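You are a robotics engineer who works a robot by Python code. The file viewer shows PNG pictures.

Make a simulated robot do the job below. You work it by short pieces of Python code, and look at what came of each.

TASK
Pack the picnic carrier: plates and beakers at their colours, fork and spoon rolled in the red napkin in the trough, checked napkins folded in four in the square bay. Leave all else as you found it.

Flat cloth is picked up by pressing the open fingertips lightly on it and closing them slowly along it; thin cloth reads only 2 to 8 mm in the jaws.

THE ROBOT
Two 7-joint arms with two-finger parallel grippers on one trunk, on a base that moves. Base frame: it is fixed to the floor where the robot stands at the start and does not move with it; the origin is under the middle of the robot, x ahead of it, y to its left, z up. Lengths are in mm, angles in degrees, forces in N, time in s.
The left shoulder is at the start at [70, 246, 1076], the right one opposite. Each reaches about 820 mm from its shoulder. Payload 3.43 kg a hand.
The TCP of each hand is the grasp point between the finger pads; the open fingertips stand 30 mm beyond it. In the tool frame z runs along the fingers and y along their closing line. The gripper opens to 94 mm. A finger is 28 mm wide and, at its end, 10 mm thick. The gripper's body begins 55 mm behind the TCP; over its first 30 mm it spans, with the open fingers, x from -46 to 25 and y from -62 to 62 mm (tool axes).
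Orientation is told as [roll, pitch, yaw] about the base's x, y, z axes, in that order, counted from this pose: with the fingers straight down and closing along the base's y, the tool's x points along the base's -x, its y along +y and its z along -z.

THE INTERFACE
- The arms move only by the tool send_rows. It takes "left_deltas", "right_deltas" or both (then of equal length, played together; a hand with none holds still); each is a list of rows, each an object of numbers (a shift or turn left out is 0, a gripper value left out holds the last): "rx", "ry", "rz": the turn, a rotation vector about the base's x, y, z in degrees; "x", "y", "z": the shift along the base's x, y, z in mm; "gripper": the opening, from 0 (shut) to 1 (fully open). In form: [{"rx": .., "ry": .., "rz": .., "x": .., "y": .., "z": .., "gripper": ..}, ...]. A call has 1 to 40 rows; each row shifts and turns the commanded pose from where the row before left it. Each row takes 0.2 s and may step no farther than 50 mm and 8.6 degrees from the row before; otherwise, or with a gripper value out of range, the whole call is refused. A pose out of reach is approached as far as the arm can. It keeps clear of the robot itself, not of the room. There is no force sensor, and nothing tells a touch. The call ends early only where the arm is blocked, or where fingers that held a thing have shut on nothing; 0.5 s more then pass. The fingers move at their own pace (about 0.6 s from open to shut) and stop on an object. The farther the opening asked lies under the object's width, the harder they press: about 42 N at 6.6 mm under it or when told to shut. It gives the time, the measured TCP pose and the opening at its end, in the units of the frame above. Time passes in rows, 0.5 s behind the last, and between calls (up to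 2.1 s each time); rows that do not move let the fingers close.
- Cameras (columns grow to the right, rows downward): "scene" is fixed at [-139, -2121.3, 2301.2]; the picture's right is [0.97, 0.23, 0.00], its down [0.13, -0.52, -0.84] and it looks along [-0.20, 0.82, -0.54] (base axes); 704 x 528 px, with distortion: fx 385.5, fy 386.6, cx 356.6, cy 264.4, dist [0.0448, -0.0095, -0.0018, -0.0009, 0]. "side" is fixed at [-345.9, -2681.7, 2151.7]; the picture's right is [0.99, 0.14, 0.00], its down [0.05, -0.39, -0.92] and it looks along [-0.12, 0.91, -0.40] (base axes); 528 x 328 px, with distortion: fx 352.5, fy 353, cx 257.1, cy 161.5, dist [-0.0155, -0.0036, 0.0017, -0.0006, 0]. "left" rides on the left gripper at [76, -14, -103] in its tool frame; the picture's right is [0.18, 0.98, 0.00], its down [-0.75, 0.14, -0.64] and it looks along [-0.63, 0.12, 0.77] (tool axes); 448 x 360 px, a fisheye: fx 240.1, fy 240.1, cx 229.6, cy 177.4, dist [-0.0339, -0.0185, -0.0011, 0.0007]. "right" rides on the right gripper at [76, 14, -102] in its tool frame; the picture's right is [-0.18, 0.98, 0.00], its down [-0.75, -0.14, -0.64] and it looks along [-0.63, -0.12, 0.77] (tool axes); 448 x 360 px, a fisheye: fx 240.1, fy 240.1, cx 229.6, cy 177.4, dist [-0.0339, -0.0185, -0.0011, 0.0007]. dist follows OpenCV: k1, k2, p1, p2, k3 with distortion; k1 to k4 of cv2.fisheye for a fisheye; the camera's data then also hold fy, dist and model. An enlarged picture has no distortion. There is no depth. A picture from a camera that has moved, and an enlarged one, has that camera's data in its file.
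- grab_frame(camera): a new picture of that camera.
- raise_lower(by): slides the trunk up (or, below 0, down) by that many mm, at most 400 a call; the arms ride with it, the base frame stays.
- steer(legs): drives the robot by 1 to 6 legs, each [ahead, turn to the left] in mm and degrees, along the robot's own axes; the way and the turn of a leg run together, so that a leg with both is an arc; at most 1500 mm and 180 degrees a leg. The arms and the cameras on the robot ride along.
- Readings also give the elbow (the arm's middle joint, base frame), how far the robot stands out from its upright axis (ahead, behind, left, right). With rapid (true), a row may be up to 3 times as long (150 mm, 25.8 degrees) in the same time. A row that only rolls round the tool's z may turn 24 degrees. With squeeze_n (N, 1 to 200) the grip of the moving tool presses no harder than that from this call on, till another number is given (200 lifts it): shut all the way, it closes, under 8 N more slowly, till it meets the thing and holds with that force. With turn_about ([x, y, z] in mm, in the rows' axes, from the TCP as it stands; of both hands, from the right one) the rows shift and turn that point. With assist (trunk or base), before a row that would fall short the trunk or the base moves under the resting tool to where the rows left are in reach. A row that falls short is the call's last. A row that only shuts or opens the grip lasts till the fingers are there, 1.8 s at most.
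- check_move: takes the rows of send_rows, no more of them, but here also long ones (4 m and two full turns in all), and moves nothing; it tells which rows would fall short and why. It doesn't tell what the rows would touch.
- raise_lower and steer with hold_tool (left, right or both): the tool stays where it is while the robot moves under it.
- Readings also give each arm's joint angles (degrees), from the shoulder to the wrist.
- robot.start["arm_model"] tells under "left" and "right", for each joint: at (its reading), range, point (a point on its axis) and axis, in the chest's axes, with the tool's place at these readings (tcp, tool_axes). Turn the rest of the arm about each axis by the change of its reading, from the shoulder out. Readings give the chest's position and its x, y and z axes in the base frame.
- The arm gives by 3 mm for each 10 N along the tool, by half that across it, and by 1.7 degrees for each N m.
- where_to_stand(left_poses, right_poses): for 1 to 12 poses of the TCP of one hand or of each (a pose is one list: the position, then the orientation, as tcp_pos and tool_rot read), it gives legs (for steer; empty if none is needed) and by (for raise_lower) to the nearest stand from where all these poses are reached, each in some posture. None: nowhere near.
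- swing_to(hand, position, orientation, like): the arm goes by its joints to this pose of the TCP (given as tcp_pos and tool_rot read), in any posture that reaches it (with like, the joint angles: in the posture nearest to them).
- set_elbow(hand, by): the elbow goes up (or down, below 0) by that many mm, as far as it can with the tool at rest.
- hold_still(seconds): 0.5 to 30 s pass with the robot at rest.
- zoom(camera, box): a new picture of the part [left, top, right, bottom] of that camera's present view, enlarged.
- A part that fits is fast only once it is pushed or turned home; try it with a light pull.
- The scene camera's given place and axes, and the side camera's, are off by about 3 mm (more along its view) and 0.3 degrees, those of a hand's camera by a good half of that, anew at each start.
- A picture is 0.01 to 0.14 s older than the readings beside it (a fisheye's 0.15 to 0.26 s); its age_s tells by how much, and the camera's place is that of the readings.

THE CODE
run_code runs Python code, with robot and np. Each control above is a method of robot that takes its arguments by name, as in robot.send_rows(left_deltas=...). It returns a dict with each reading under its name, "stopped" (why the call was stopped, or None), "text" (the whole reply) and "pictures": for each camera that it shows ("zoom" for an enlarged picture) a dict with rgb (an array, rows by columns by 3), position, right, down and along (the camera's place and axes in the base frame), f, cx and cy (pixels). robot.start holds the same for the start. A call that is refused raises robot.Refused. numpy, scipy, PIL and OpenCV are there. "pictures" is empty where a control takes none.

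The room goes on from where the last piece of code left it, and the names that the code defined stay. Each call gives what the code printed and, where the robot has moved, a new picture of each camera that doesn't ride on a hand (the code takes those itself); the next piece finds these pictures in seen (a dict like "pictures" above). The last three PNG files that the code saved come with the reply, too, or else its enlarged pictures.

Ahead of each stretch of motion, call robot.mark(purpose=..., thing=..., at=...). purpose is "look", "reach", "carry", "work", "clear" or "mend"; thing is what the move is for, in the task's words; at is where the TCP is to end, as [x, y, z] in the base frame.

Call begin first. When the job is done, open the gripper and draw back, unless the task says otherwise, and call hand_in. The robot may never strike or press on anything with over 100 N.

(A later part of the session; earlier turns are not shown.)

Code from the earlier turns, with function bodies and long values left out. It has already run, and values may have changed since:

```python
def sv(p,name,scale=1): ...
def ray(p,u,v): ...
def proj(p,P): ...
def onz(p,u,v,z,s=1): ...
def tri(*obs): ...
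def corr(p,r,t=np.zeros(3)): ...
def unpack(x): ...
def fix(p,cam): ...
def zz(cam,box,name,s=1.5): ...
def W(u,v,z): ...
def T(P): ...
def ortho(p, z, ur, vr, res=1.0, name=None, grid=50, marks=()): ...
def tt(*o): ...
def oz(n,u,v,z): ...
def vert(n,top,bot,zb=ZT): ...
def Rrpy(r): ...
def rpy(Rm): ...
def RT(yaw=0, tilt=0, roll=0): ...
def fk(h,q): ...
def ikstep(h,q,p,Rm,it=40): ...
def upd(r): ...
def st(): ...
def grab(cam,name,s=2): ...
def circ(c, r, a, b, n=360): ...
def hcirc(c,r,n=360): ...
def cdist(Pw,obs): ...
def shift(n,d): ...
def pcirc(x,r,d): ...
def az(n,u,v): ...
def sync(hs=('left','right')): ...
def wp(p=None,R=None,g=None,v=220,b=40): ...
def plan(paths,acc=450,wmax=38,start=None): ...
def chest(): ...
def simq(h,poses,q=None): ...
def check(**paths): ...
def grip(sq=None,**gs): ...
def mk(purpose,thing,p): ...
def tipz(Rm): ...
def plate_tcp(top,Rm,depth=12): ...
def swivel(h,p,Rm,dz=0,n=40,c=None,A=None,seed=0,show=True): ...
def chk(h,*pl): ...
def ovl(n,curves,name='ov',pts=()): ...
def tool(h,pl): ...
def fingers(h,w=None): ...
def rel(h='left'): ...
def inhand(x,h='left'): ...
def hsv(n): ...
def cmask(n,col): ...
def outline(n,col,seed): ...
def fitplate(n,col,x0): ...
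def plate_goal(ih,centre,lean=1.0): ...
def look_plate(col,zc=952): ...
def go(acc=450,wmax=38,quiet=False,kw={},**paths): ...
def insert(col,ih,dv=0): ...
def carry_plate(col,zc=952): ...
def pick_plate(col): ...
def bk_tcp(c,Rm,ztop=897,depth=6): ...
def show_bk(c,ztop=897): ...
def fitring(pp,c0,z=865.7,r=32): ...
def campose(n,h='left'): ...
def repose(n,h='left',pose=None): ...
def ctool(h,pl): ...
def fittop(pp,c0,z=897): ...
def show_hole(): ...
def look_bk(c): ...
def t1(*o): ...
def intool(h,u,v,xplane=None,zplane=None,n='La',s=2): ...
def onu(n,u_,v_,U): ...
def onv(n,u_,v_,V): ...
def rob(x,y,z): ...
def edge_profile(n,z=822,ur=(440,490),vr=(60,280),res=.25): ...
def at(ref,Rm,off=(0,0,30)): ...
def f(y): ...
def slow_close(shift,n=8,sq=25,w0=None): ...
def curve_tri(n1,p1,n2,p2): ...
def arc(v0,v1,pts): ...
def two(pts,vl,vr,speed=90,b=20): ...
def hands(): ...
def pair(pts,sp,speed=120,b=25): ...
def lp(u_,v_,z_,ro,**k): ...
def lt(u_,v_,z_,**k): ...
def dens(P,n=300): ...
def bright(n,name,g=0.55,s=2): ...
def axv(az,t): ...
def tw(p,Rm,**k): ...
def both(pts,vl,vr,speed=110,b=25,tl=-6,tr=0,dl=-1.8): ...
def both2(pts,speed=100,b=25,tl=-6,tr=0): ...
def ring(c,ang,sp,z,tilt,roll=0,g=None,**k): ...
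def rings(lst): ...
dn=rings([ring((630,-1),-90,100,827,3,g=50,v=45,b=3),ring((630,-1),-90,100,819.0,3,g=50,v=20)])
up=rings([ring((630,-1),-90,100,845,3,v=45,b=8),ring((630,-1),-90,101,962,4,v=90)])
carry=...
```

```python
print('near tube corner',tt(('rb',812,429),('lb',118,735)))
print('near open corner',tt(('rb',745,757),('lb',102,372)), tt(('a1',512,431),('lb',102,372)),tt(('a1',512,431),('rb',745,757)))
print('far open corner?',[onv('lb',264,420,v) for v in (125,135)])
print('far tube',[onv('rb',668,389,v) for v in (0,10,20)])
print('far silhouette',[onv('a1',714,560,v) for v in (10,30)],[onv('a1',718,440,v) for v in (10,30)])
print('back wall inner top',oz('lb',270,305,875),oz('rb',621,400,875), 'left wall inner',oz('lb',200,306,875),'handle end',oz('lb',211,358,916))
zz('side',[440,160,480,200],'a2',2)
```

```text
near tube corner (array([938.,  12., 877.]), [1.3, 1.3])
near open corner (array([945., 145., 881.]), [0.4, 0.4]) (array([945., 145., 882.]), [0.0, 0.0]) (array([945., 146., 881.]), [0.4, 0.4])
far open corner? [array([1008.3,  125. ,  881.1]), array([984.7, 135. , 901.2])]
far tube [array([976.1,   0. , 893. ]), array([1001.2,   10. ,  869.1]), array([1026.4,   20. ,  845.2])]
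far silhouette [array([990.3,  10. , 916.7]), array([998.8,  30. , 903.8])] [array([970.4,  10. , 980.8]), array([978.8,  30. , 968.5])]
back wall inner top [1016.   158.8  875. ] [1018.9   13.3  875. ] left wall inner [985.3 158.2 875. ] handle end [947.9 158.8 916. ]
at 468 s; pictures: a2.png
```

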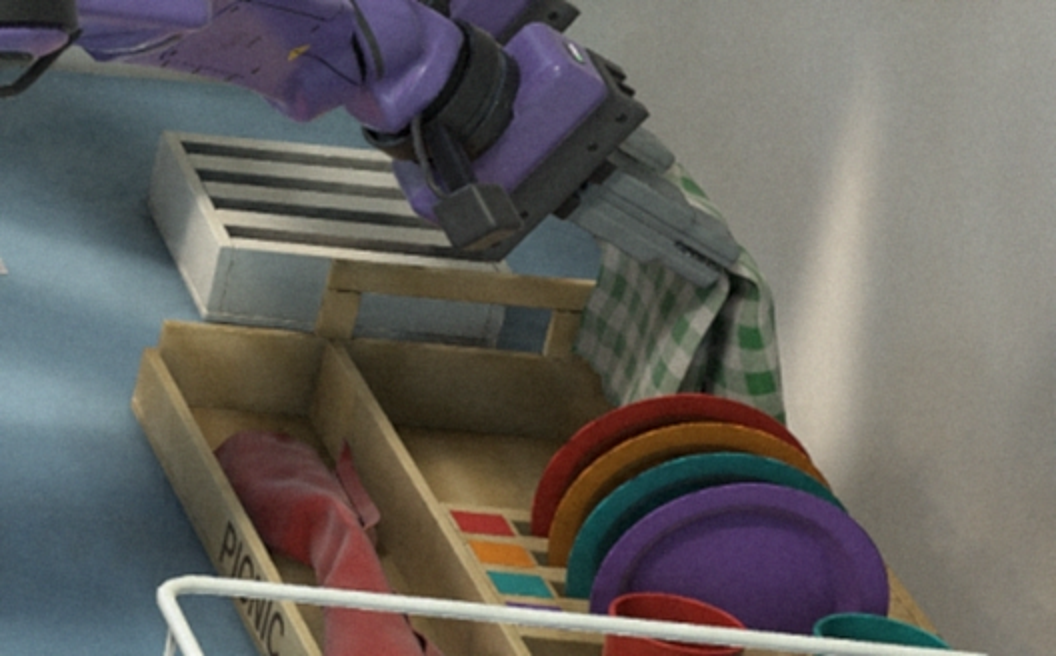

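```python
vc=63
lay1=rings([ring((962,vc),0,101,962,4,64,v=70,b=12),ring((992,vc),0,101,953,4,66,v=60,b=4),ring((988,vc),0,101,945,4,66,v=40,b=4),ring((950,vc),0,101,937,4,62,v=70,b=10),ring((930,vc),0,101,923,4,56,v=70)])
check(**lay1)
mk('carry','green checked napkin',lay1['left'][-1]['p'])
go(**lay1,wmax=30)
zz('scene',[595,280,650,330],'a1',1.5)
zz('left',[110,0,350,220],'lb',2)
zz('right',[110,0,350,220],'rb',2)
```

```text
left rows 12 qmin [  96.    3.   46.   49. -134.  -38.   20.] qmax [ 107.   10.   48.   68. -123.  -32.   26.] err 0.2 elbow v 265.0 302.0 z 1168.0
right rows 12 qmin [  92.   -1.   55.   44. -130.  -53.   20.] qmax [ 101.    6.   58.   64. -120.  -43.   25.] err 0.1 elbow v -226.0 -187.0 z 1149.0
every row is in reach
left at [904.6 114.3 938.7] err [ 1.  -0.4 -1. ] w 2.2 elb [ 508.  297. 1202.] q [103, 9, 47, 68, -123, -38, 20] cz 1156.8
right at [905.   11.4 938.5] err [-0.1  0.1 -1.2] w 2.6 elb [ 542. -228. 1174.] q [96, 7, 58, 64, -121, -52, 21] cz 1156.8
at 471 s; pictures: scene, side, a1.png, lb.png, rb.png
```

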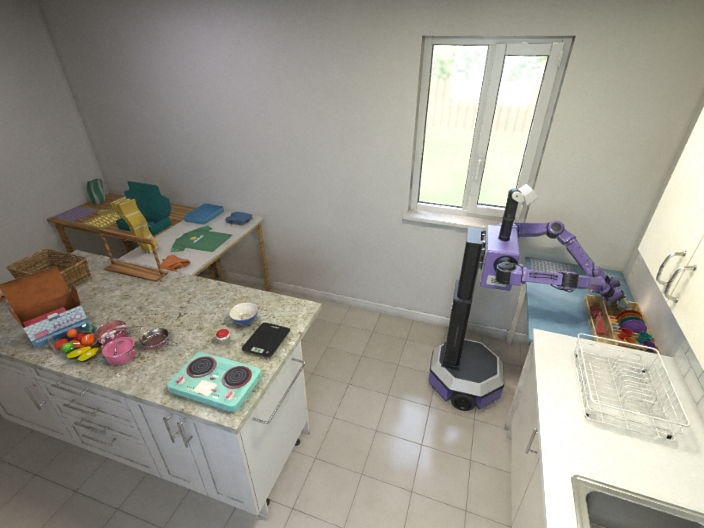

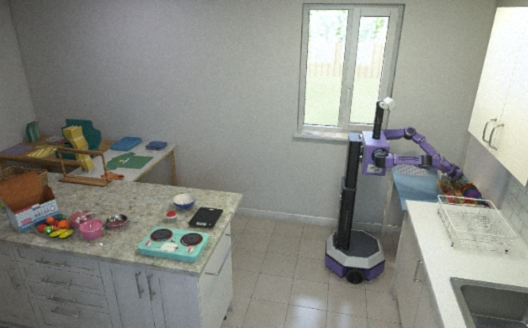

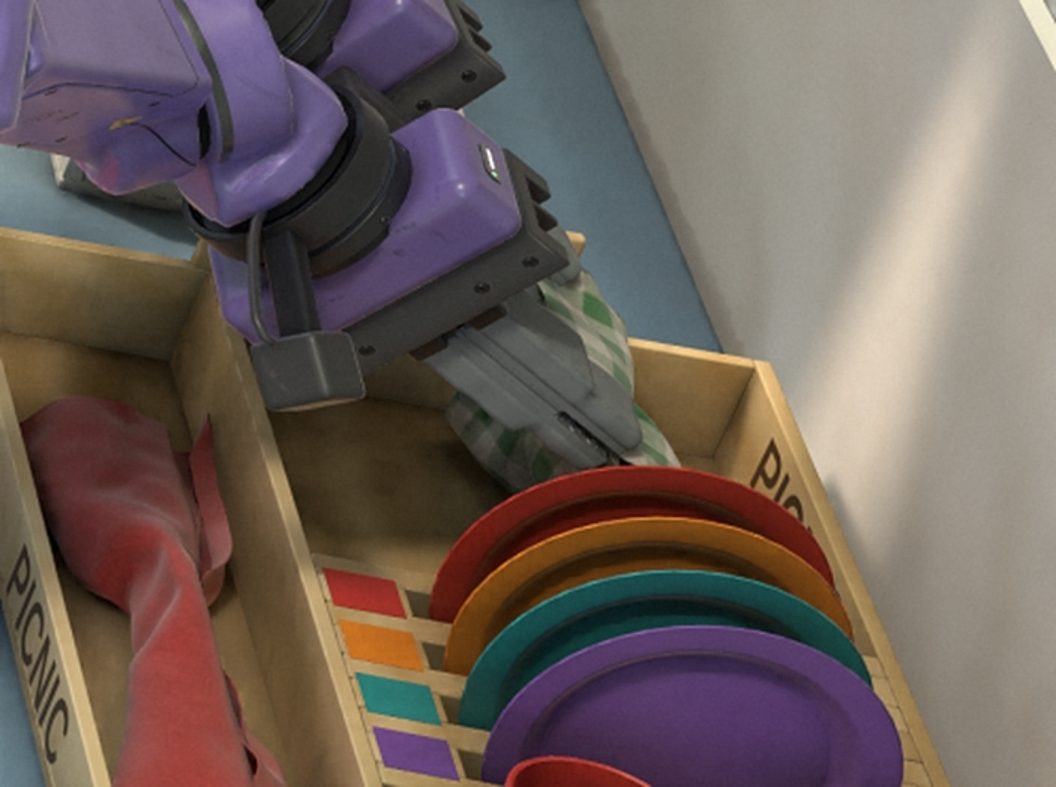

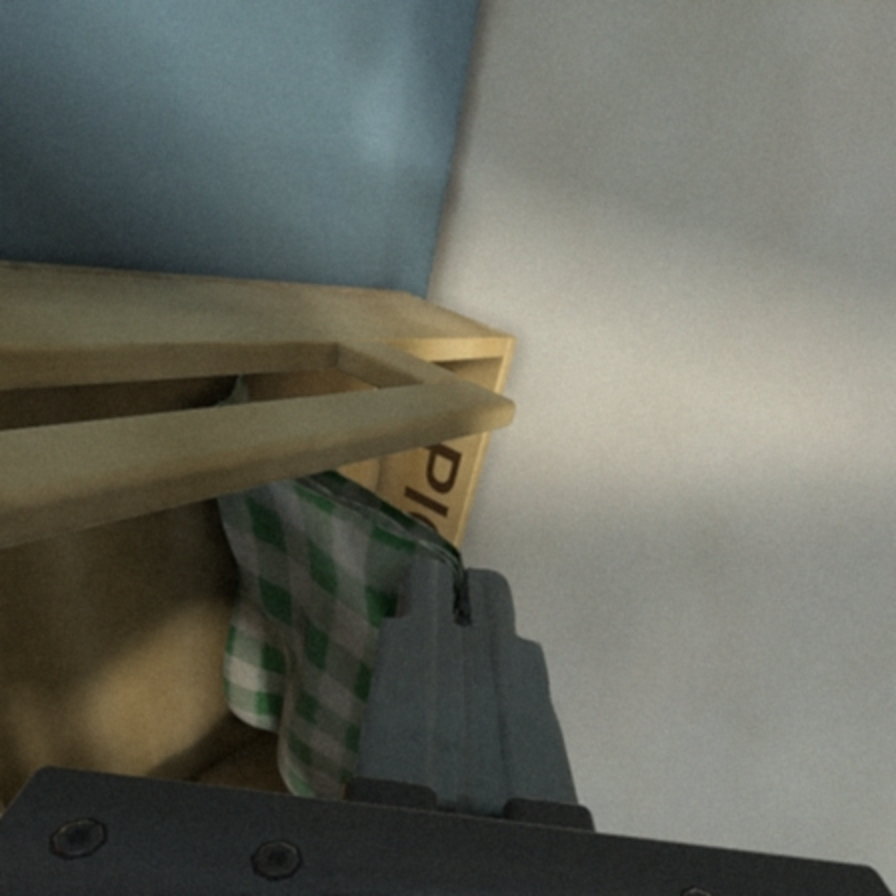

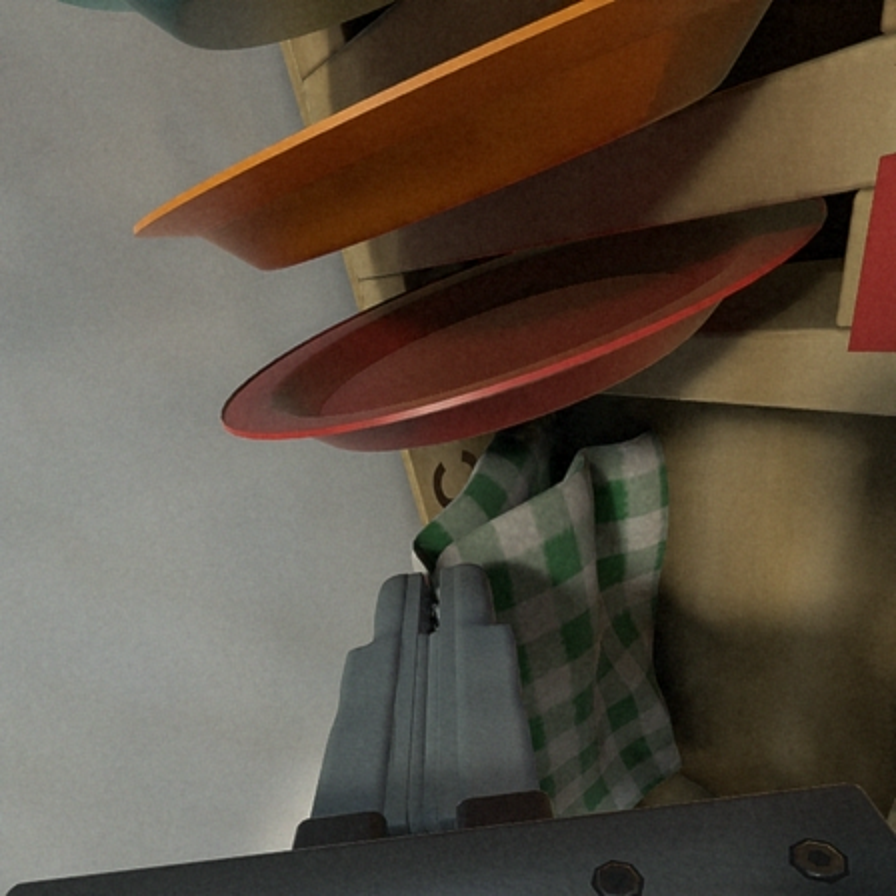

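```python
print('tube end',tt(('rb',652,435),('lb',232,712)),'kink',tt(('rb',582,452),('lb',290,790)))
print('open end',tt(('rb',678,765),('lb',240,378)),tt(('rb',678,765),('a1',450,405)),tt(('rb',678,765),('lb',218,500)))
zz('right',[225,85,305,205],'rb2',2); bright('rb2','b1',0.6)
zz('left',[150,60,250,200],'lc',2); bright('lc','b2',0.6)
```

```text
tube end (array([946.,   5., 827.]), [1.0, 1.0]) kink (array([938.,  -6., 867.]), [2.0, 2.0])
open end (array([934., 143., 835.]), [4.0, 4.0]) (array([916., 115., 855.]), [2.5, 2.5]) (array([918., 118., 850.]), [0.9, 0.9])
at 471 s; pictures: b1.png, lc.png, b2.png
```

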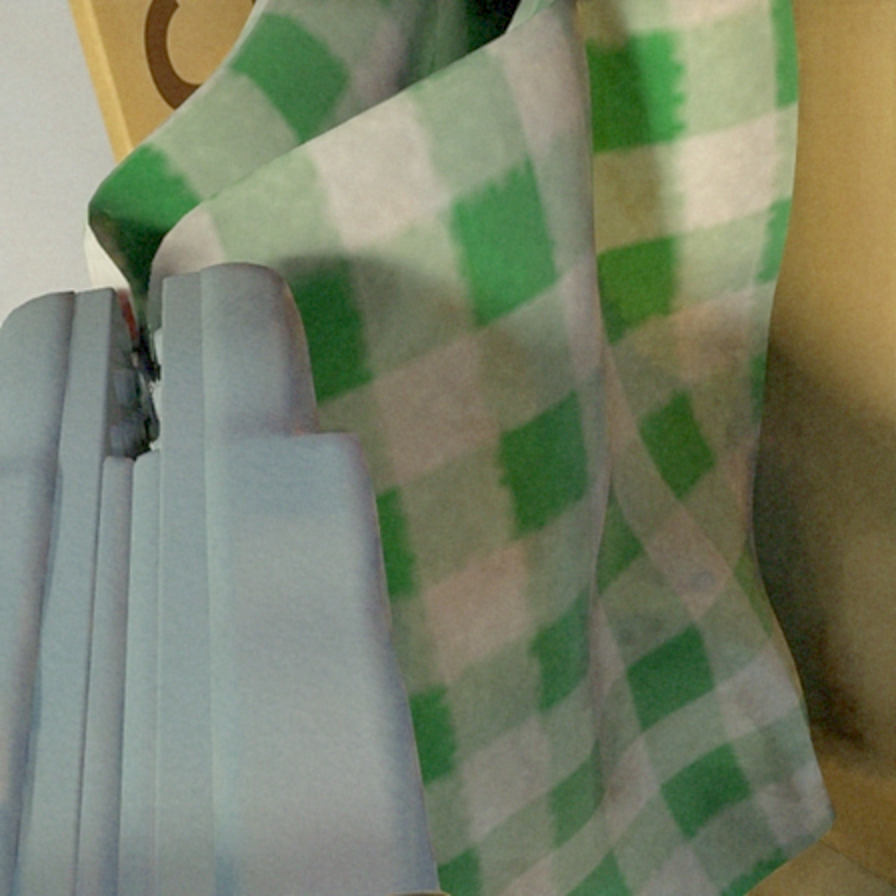

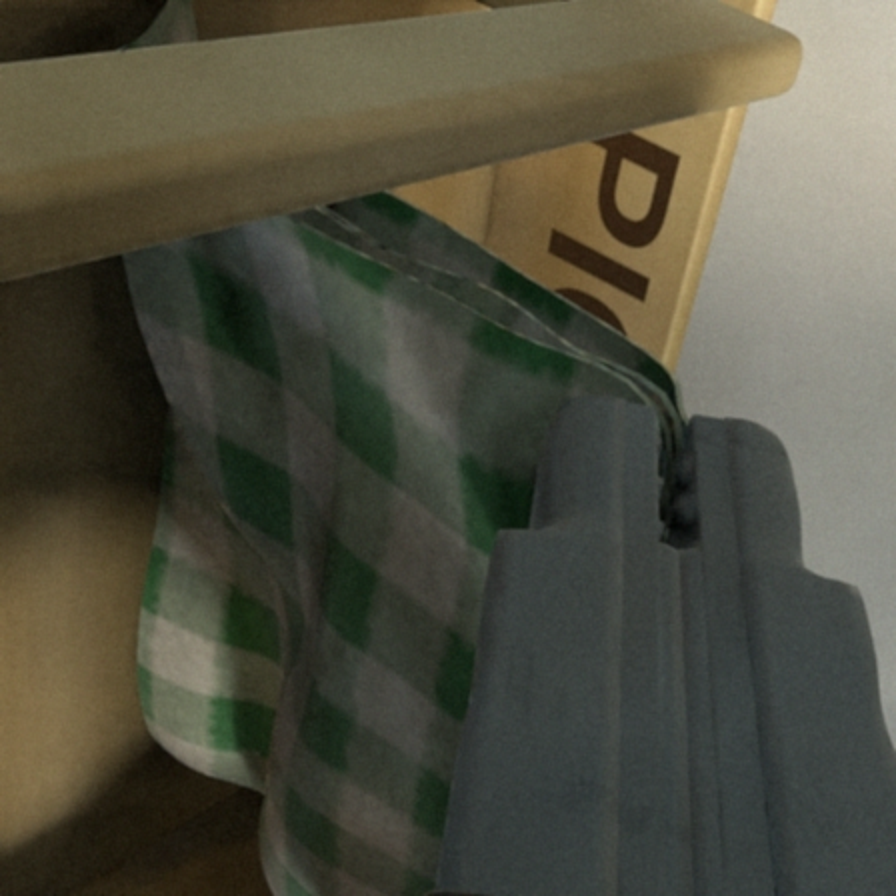

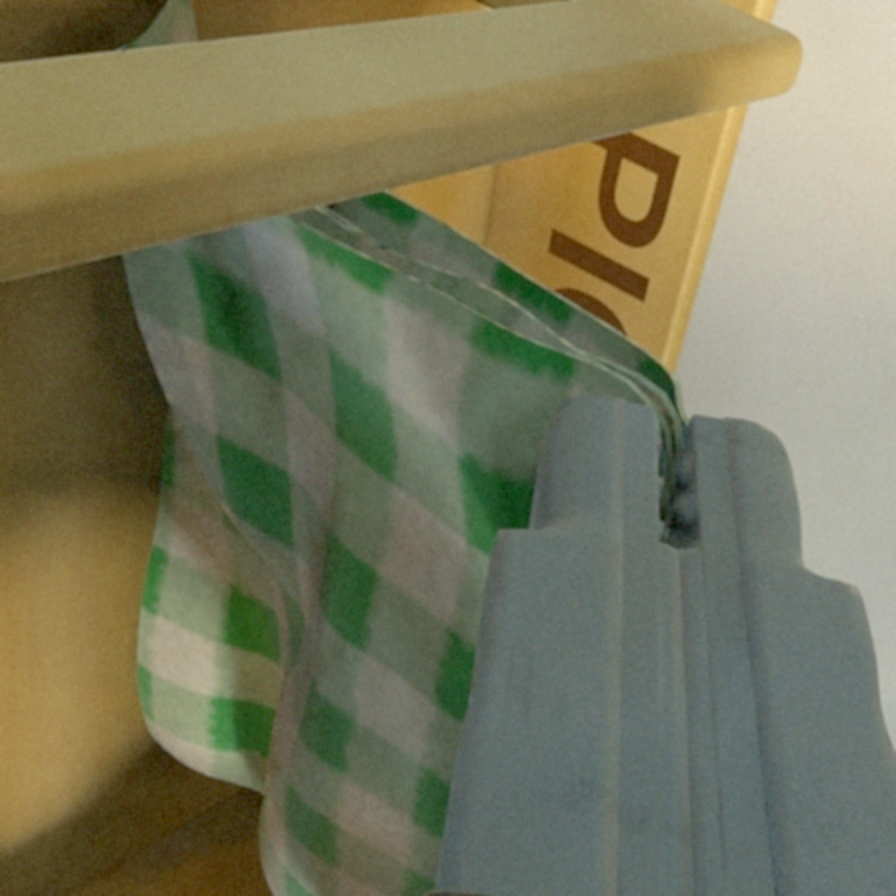

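```python
lay2=rings([ring((918,vc+2),0,101,932,4,58,v=80,b=6),ring((888,vc+3),0,101,932,4,60,v=80)])
mk('carry','green checked napkin',lay2['left'][-1]['p'])
go(**lay2,wmax=30)
zz('scene',[595,280,650,330],'a1',1.5)
zz('left',[110,0,350,220],'lb',2)
zz('right',[110,0,350,220],'rb',2)
```

```text
left at [862.4 117.5 946.5] err [ 1.8 -0.1 -0.5] w 2.2 elb [ 498.  331. 1217.] q [106, 16, 48, 84, -135, -48, 35] cz 1156.5
right at [861.9  14.8 946.5] err [-0.2  0.4 -0.5] w 2.6 elb [ 540. -249. 1189.] q [100, 11, 58, 79, -128, -63, 36] cz 1156.5
at 473 s; pictures: scene, side, a1.png, lb.png, rb.png
```

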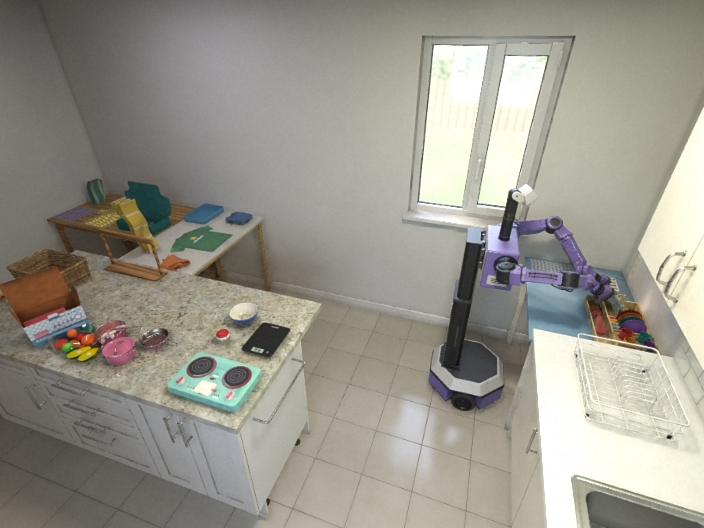

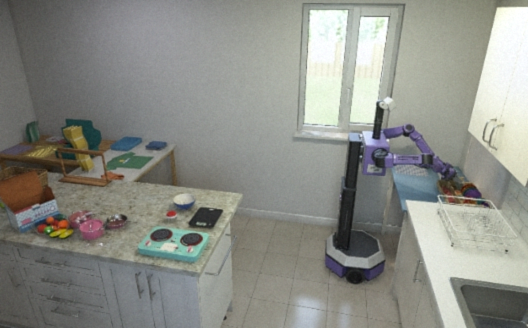

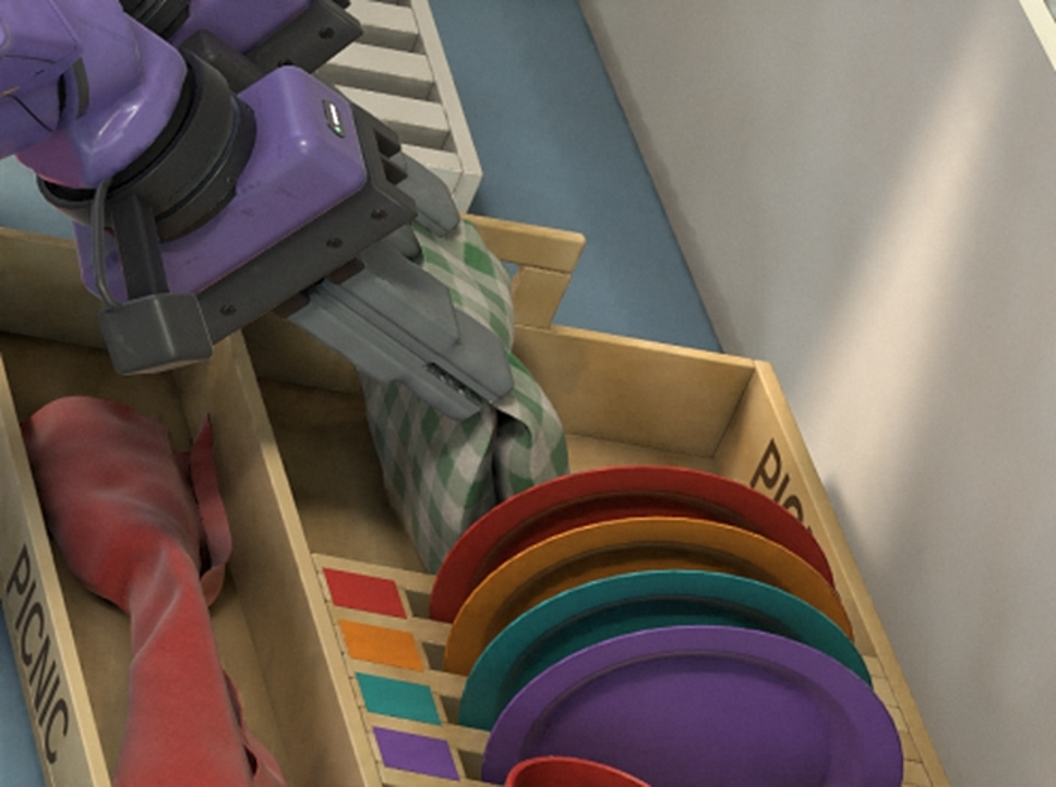

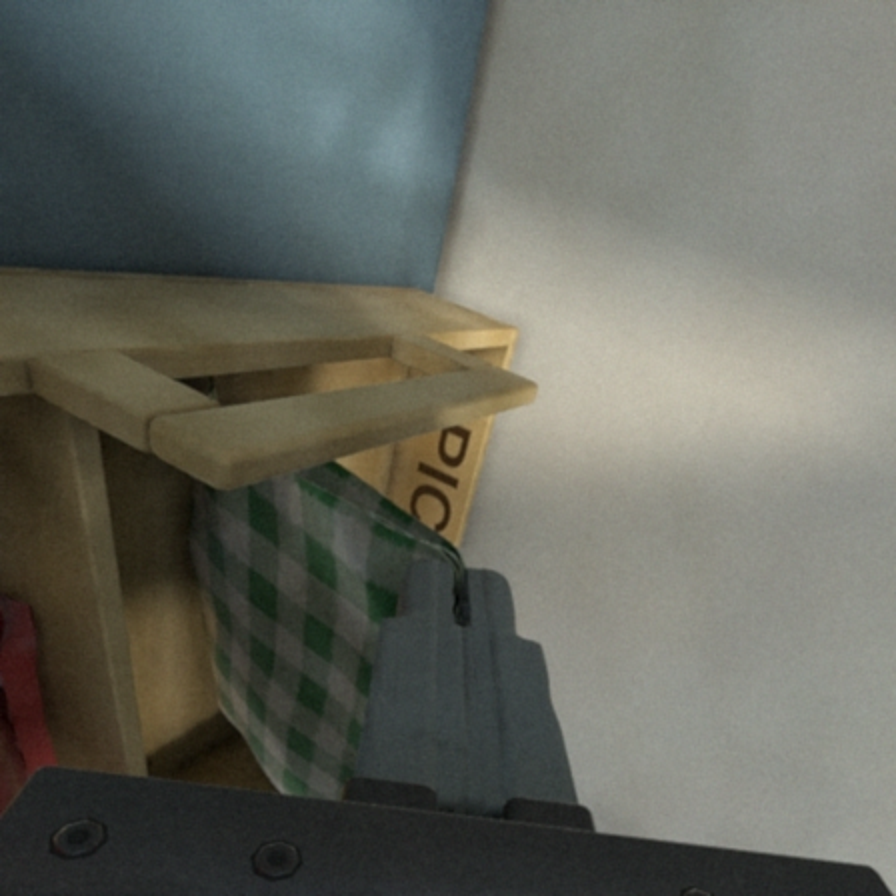

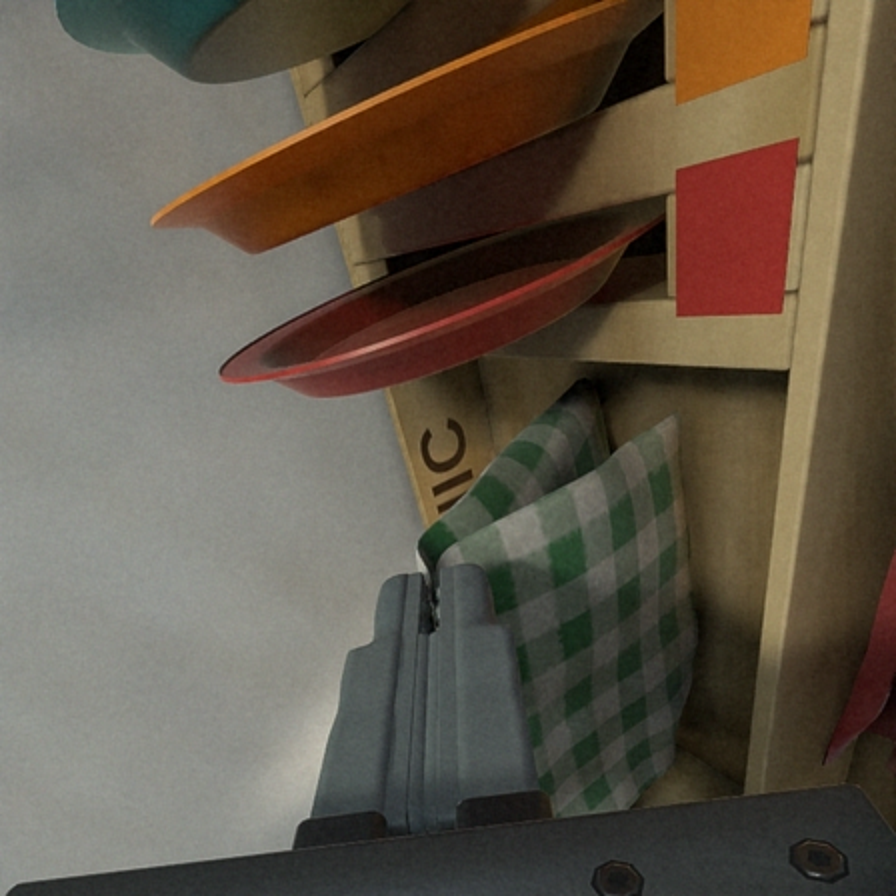

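```python
print('near tube end',oz('rb',673,415,832),tt(('rb',673,415),('lb',222,705)),'far tube end',oz('rb',586,379,833))
print('belly',tt(('rb',697,640),('lb',193,540)),oz('rb',697,640,835),oz('lb',193,540,835))
print('open corner',oz('lb',212,380,833), 'divider top inner',oz('rb',778,500,875),oz('lb',112,560,875))
zz('right',[225,80,315,215],'rb2',2); bright('rb2','b1',0.6)
zz('left',[140,60,250,200],'lc',2); bright('lc','b2',0.6)
```

```text
near tube end [909.4   4.  832. ] (array([913.,   5., 829.]), [0.2, 0.2]) far tube end [947.3  -4.3 833. ]
belly (array([902.,  89., 827.]), [0.1, 0.1]) [894.9  80.7 835. ] [895.2  94.  835. ]
open corner [906.  140.6 833. ] divider top inner [840.6  -2.1 875. ] [838.8 124.5 875. ]
at 473 s; pictures: b1.png, lc.png, b2.png
```

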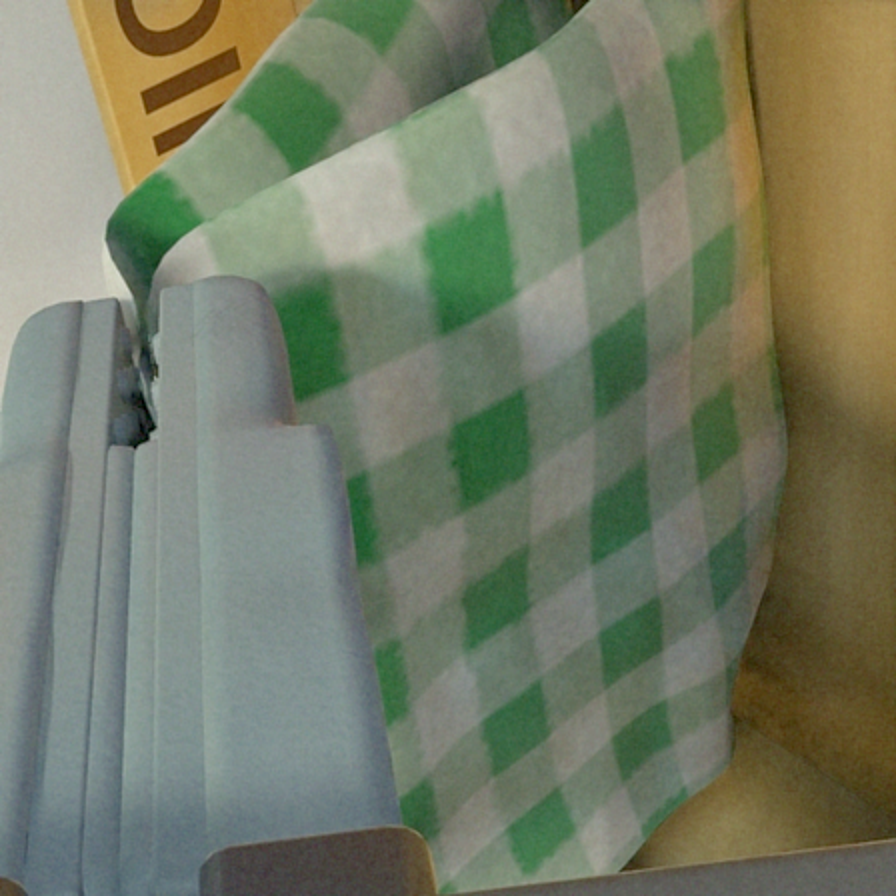

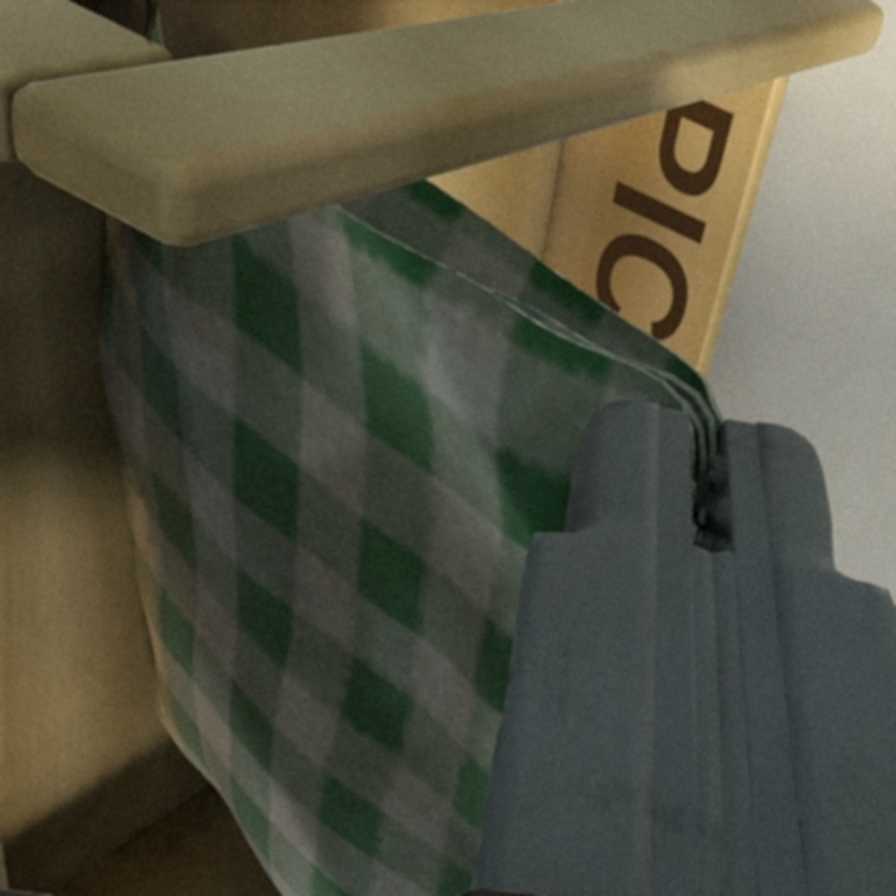

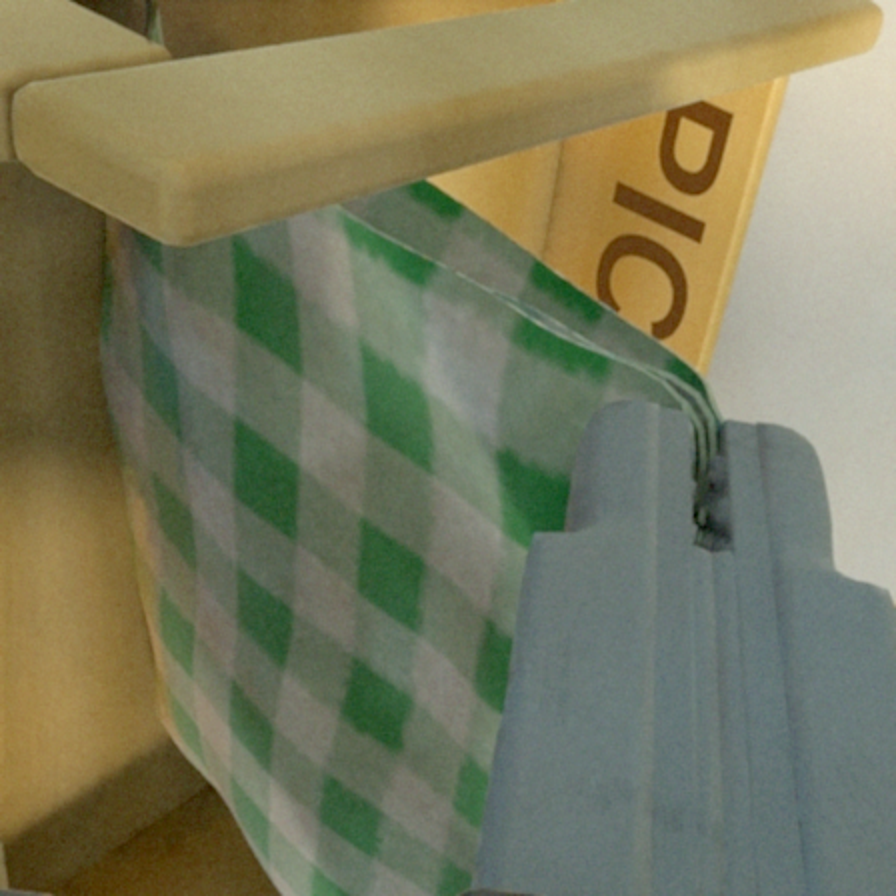

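```python
vc=68
lay3=rings([ring((862,vc),0,101,928,4,46,v=70,b=8),ring((846,vc),0,101,908,4,36,v=60)])
mk('carry','green checked napkin',lay3['left'][-1]['p'])
go(**lay3,wmax=30)
zz('scene',[595,280,650,330],'a1',1.5)
zz('left',[110,0,350,220],'lb',2)
zz('right',[110,0,350,220],'rb',2)
```

```text
left at [828.2 120.  931.6] err [ 1.4 -0.2 -0.6] w 2.2 elb [ 493.  327. 1241.] q [111, 15, 47, 81, -88, -43, -4] cz 1157.1
right at [828.3  15.5 931.1] err [-0.  -0.3 -1.1] w 2.6 elb [ 538. -256. 1198.] q [101, 13, 62, 76, -94, -62, 8] cz 1157.1
at 475 s; pictures: scene, side, a1.png, lb.png, rb.png
```

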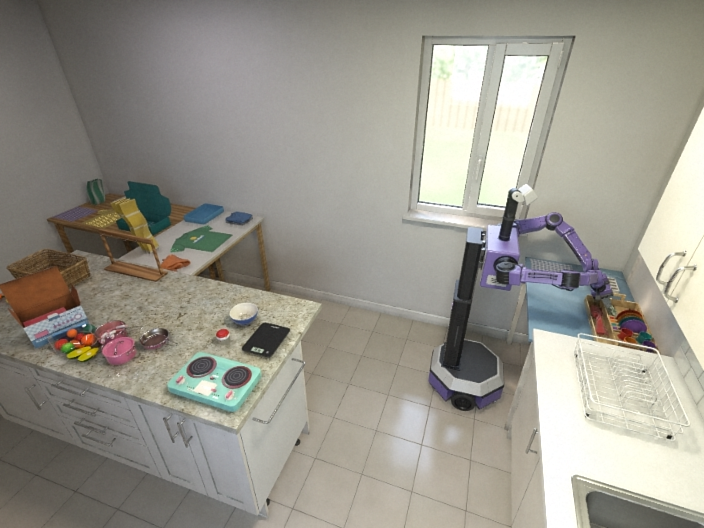

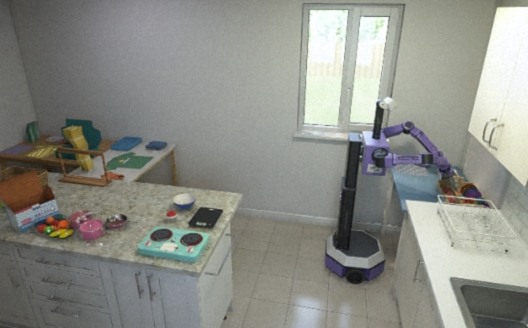

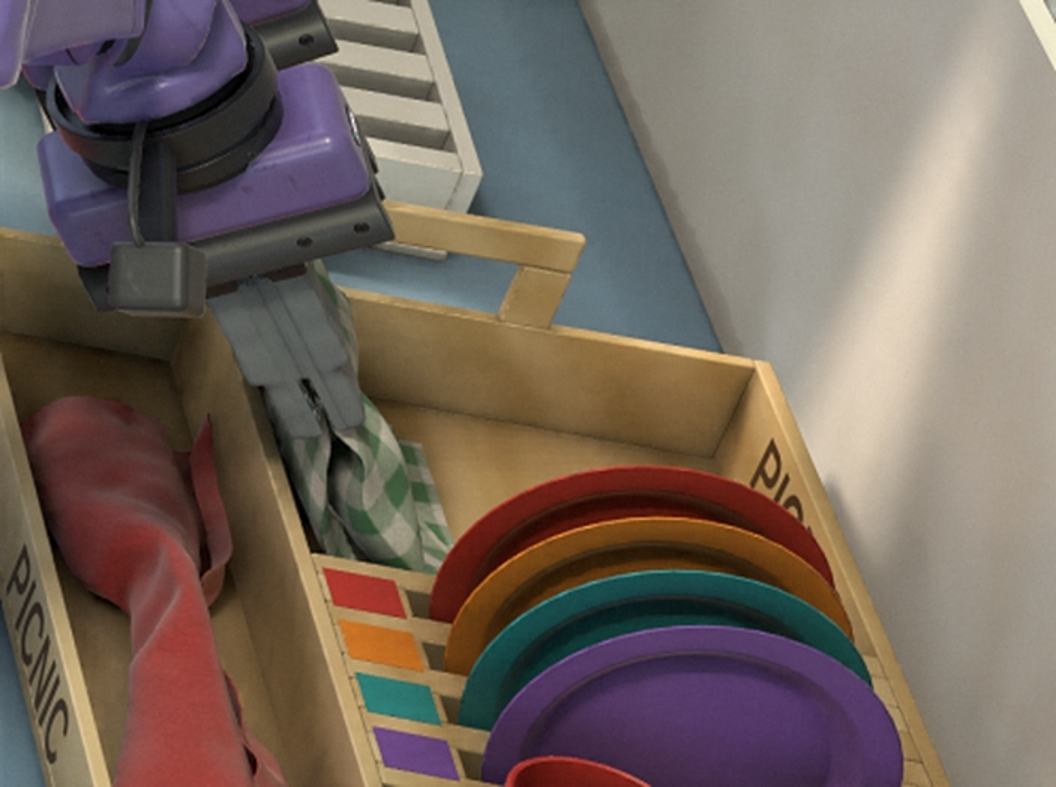

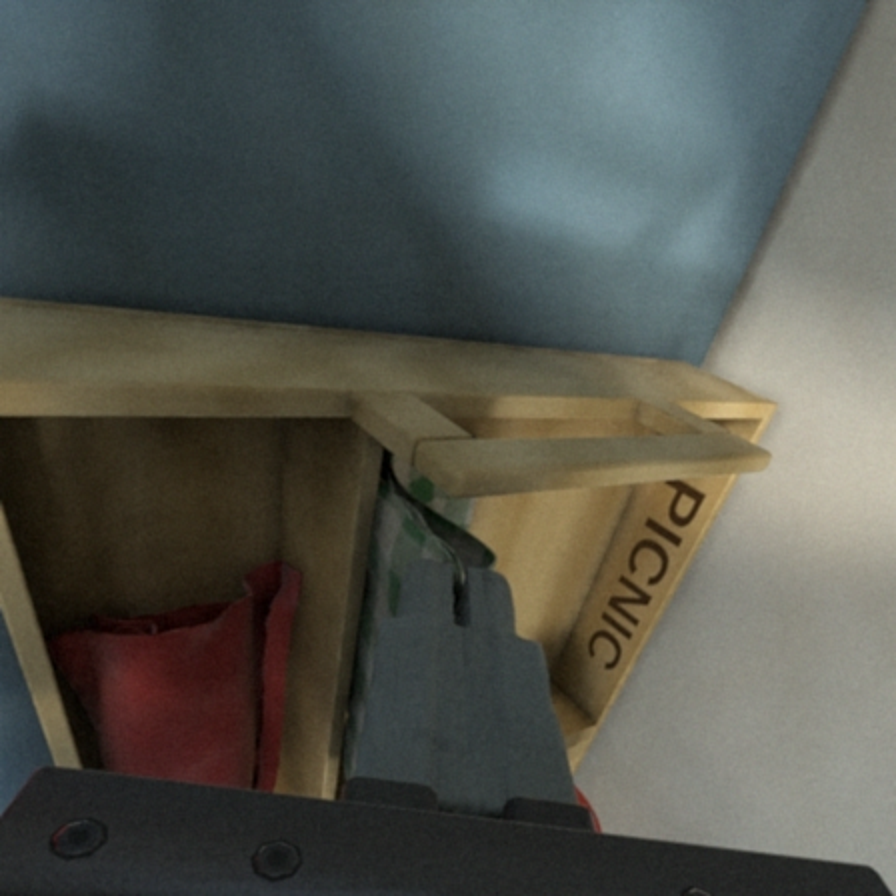

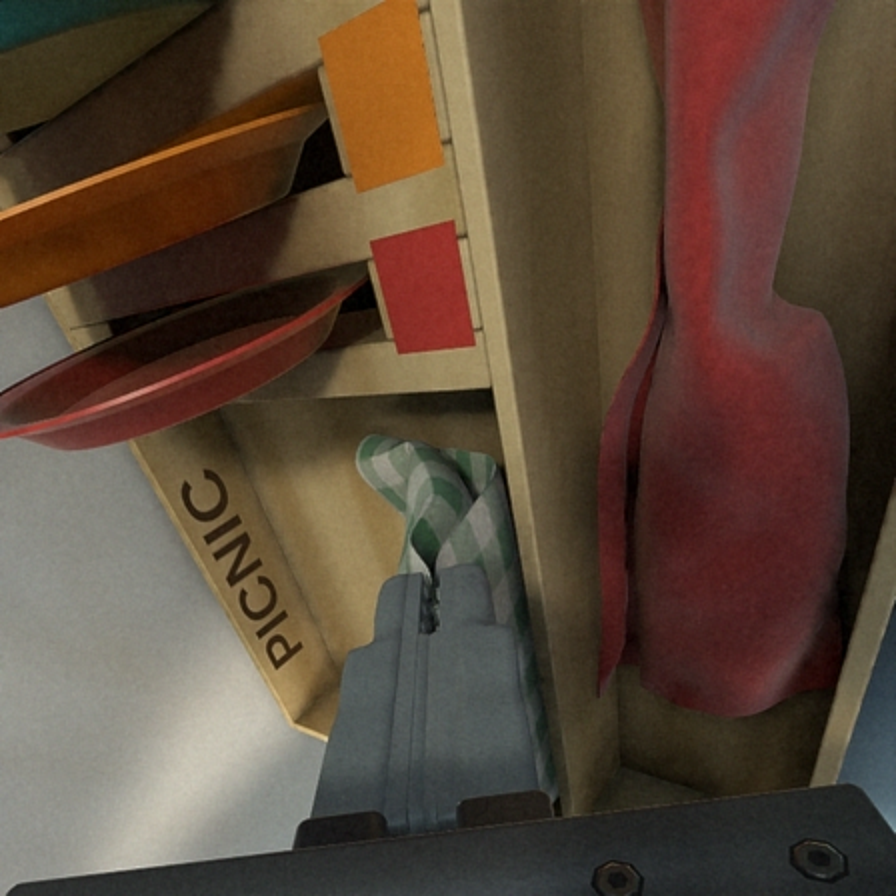

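```python
lay4=rings([ring((858,vc),0,101,889,4,42,v=45,b=8),ring((880,vc),0,101,870,4,42,v=45,b=8),ring((894,vc),0,101,860,4,40,v=40)])
mk('carry','green checked napkin',lay4['left'][-1]['p'])
go(**lay4,wmax=30)
zz('scene',[595,280,650,330],'a1',1.5)
zz('left',[110,20,380,260],'lb',2)
zz('right',[80,20,350,260],'rb',2)
```

```text
left at [874.3 120.3 882.6] err [ 1.1  0.2 -0.3] w 2.2 elb [ 510.  295. 1193.] q [101, 8, 45, 65, -93, -36, -6] cz 1156.7
right at [874.1  16.1 882.3] err [-0.6  0.2 -0.6] w 2.6 elb [ 542. -225. 1153.] q [92, 6, 61, 60, -101, -53, 4] cz 1156.7
at 477 s; pictures: scene, side, a1.png, lb.png, rb.png
```

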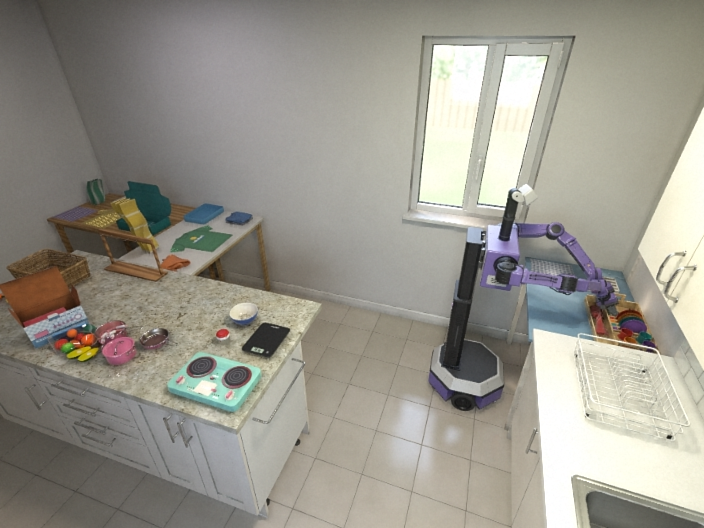

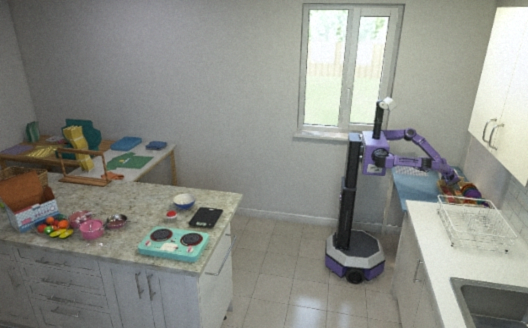

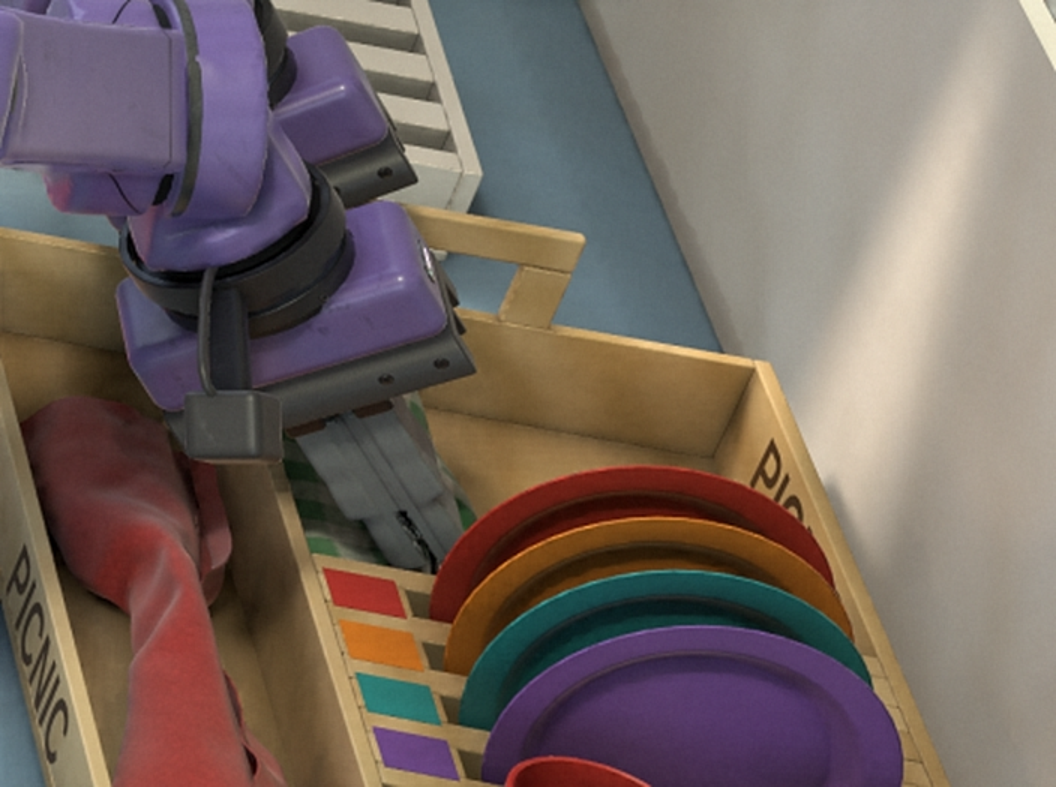

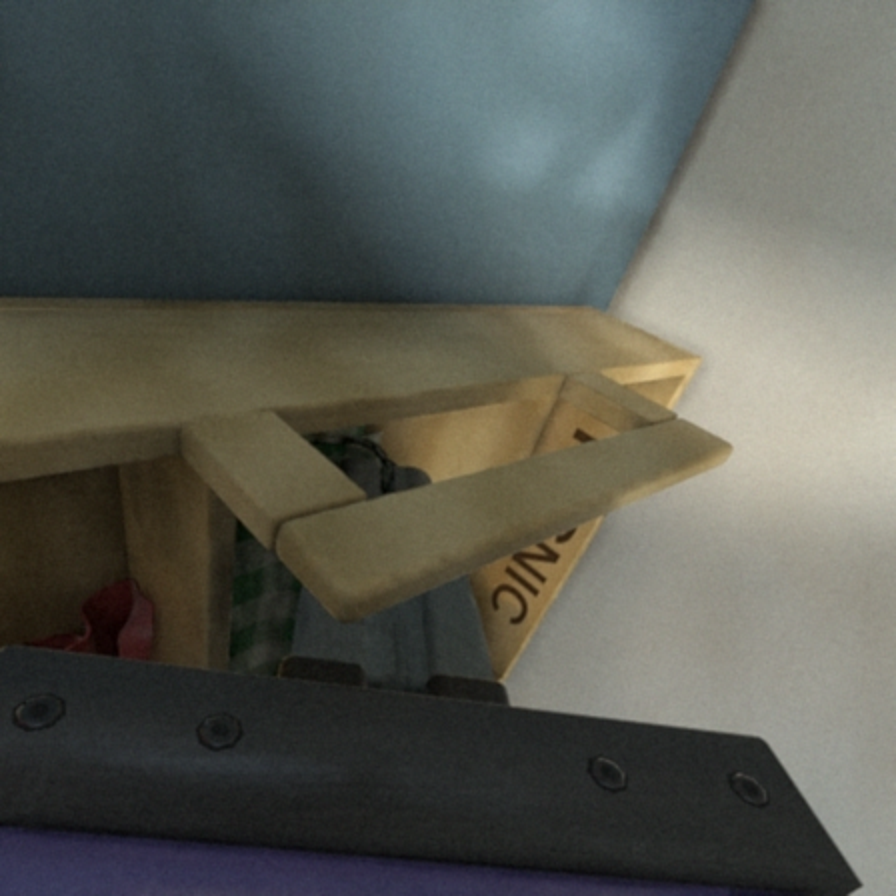

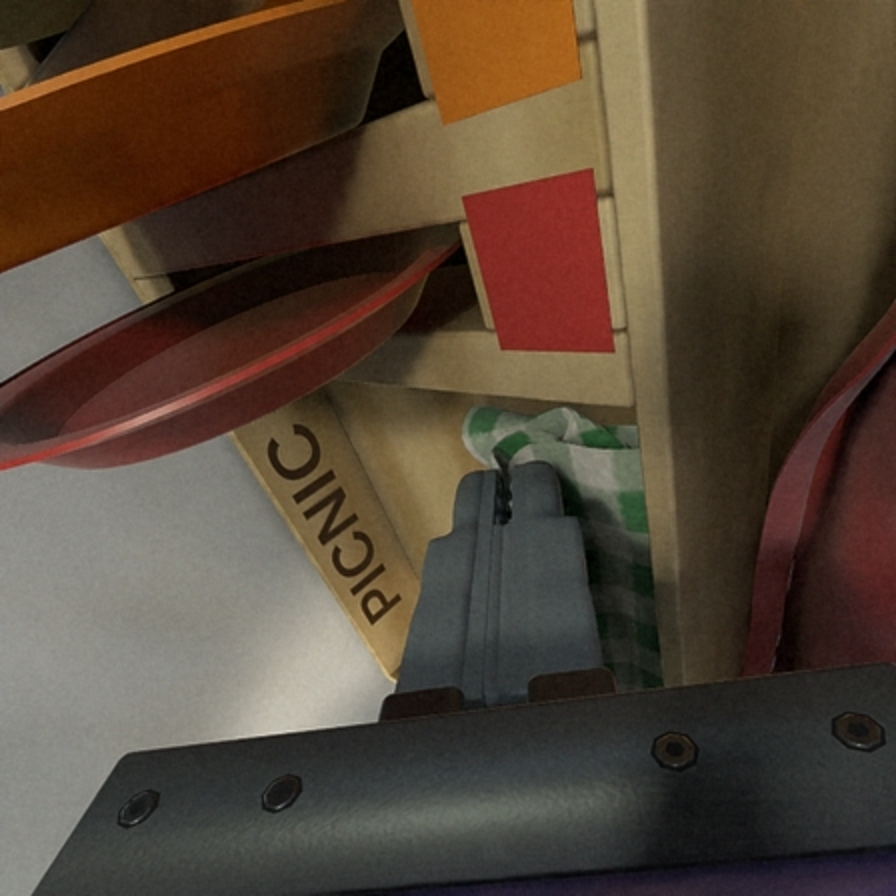

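```python
vc=68
up=rings([ring((888,vc),0,101,895,4,42,v=70,b=12),ring((915,vc),0,101,952,4,52,v=80,b=18),ring((968,vc),0,101,956,4,56,v=70)])
mk('mend','green checked napkin',up['left'][-1]['p'])
go(**up,wmax=30)
zz('scene',[595,280,650,330],'a1',1.5)
zz('left',[110,0,350,220],'lb',2)
zz('right',[110,0,350,220],'rb',2)
```

```text
left at [942.8 119.9 972. ] err [ 1.2  0.2 -0.7] w 2.2 elb [ 510.  273. 1204.] q [104, 4, 44, 55, -105, -31, 1] cz 1155.4
right at [942.1  16.4 971.5] err [-1.   0.  -1.2] w 2.6 elb [ 540. -201. 1172.] q [96, 2, 59, 50, -111, -47, 6] cz 1155.4
at 481 s; pictures: scene, side, a1.png, lb.png, rb.png
```

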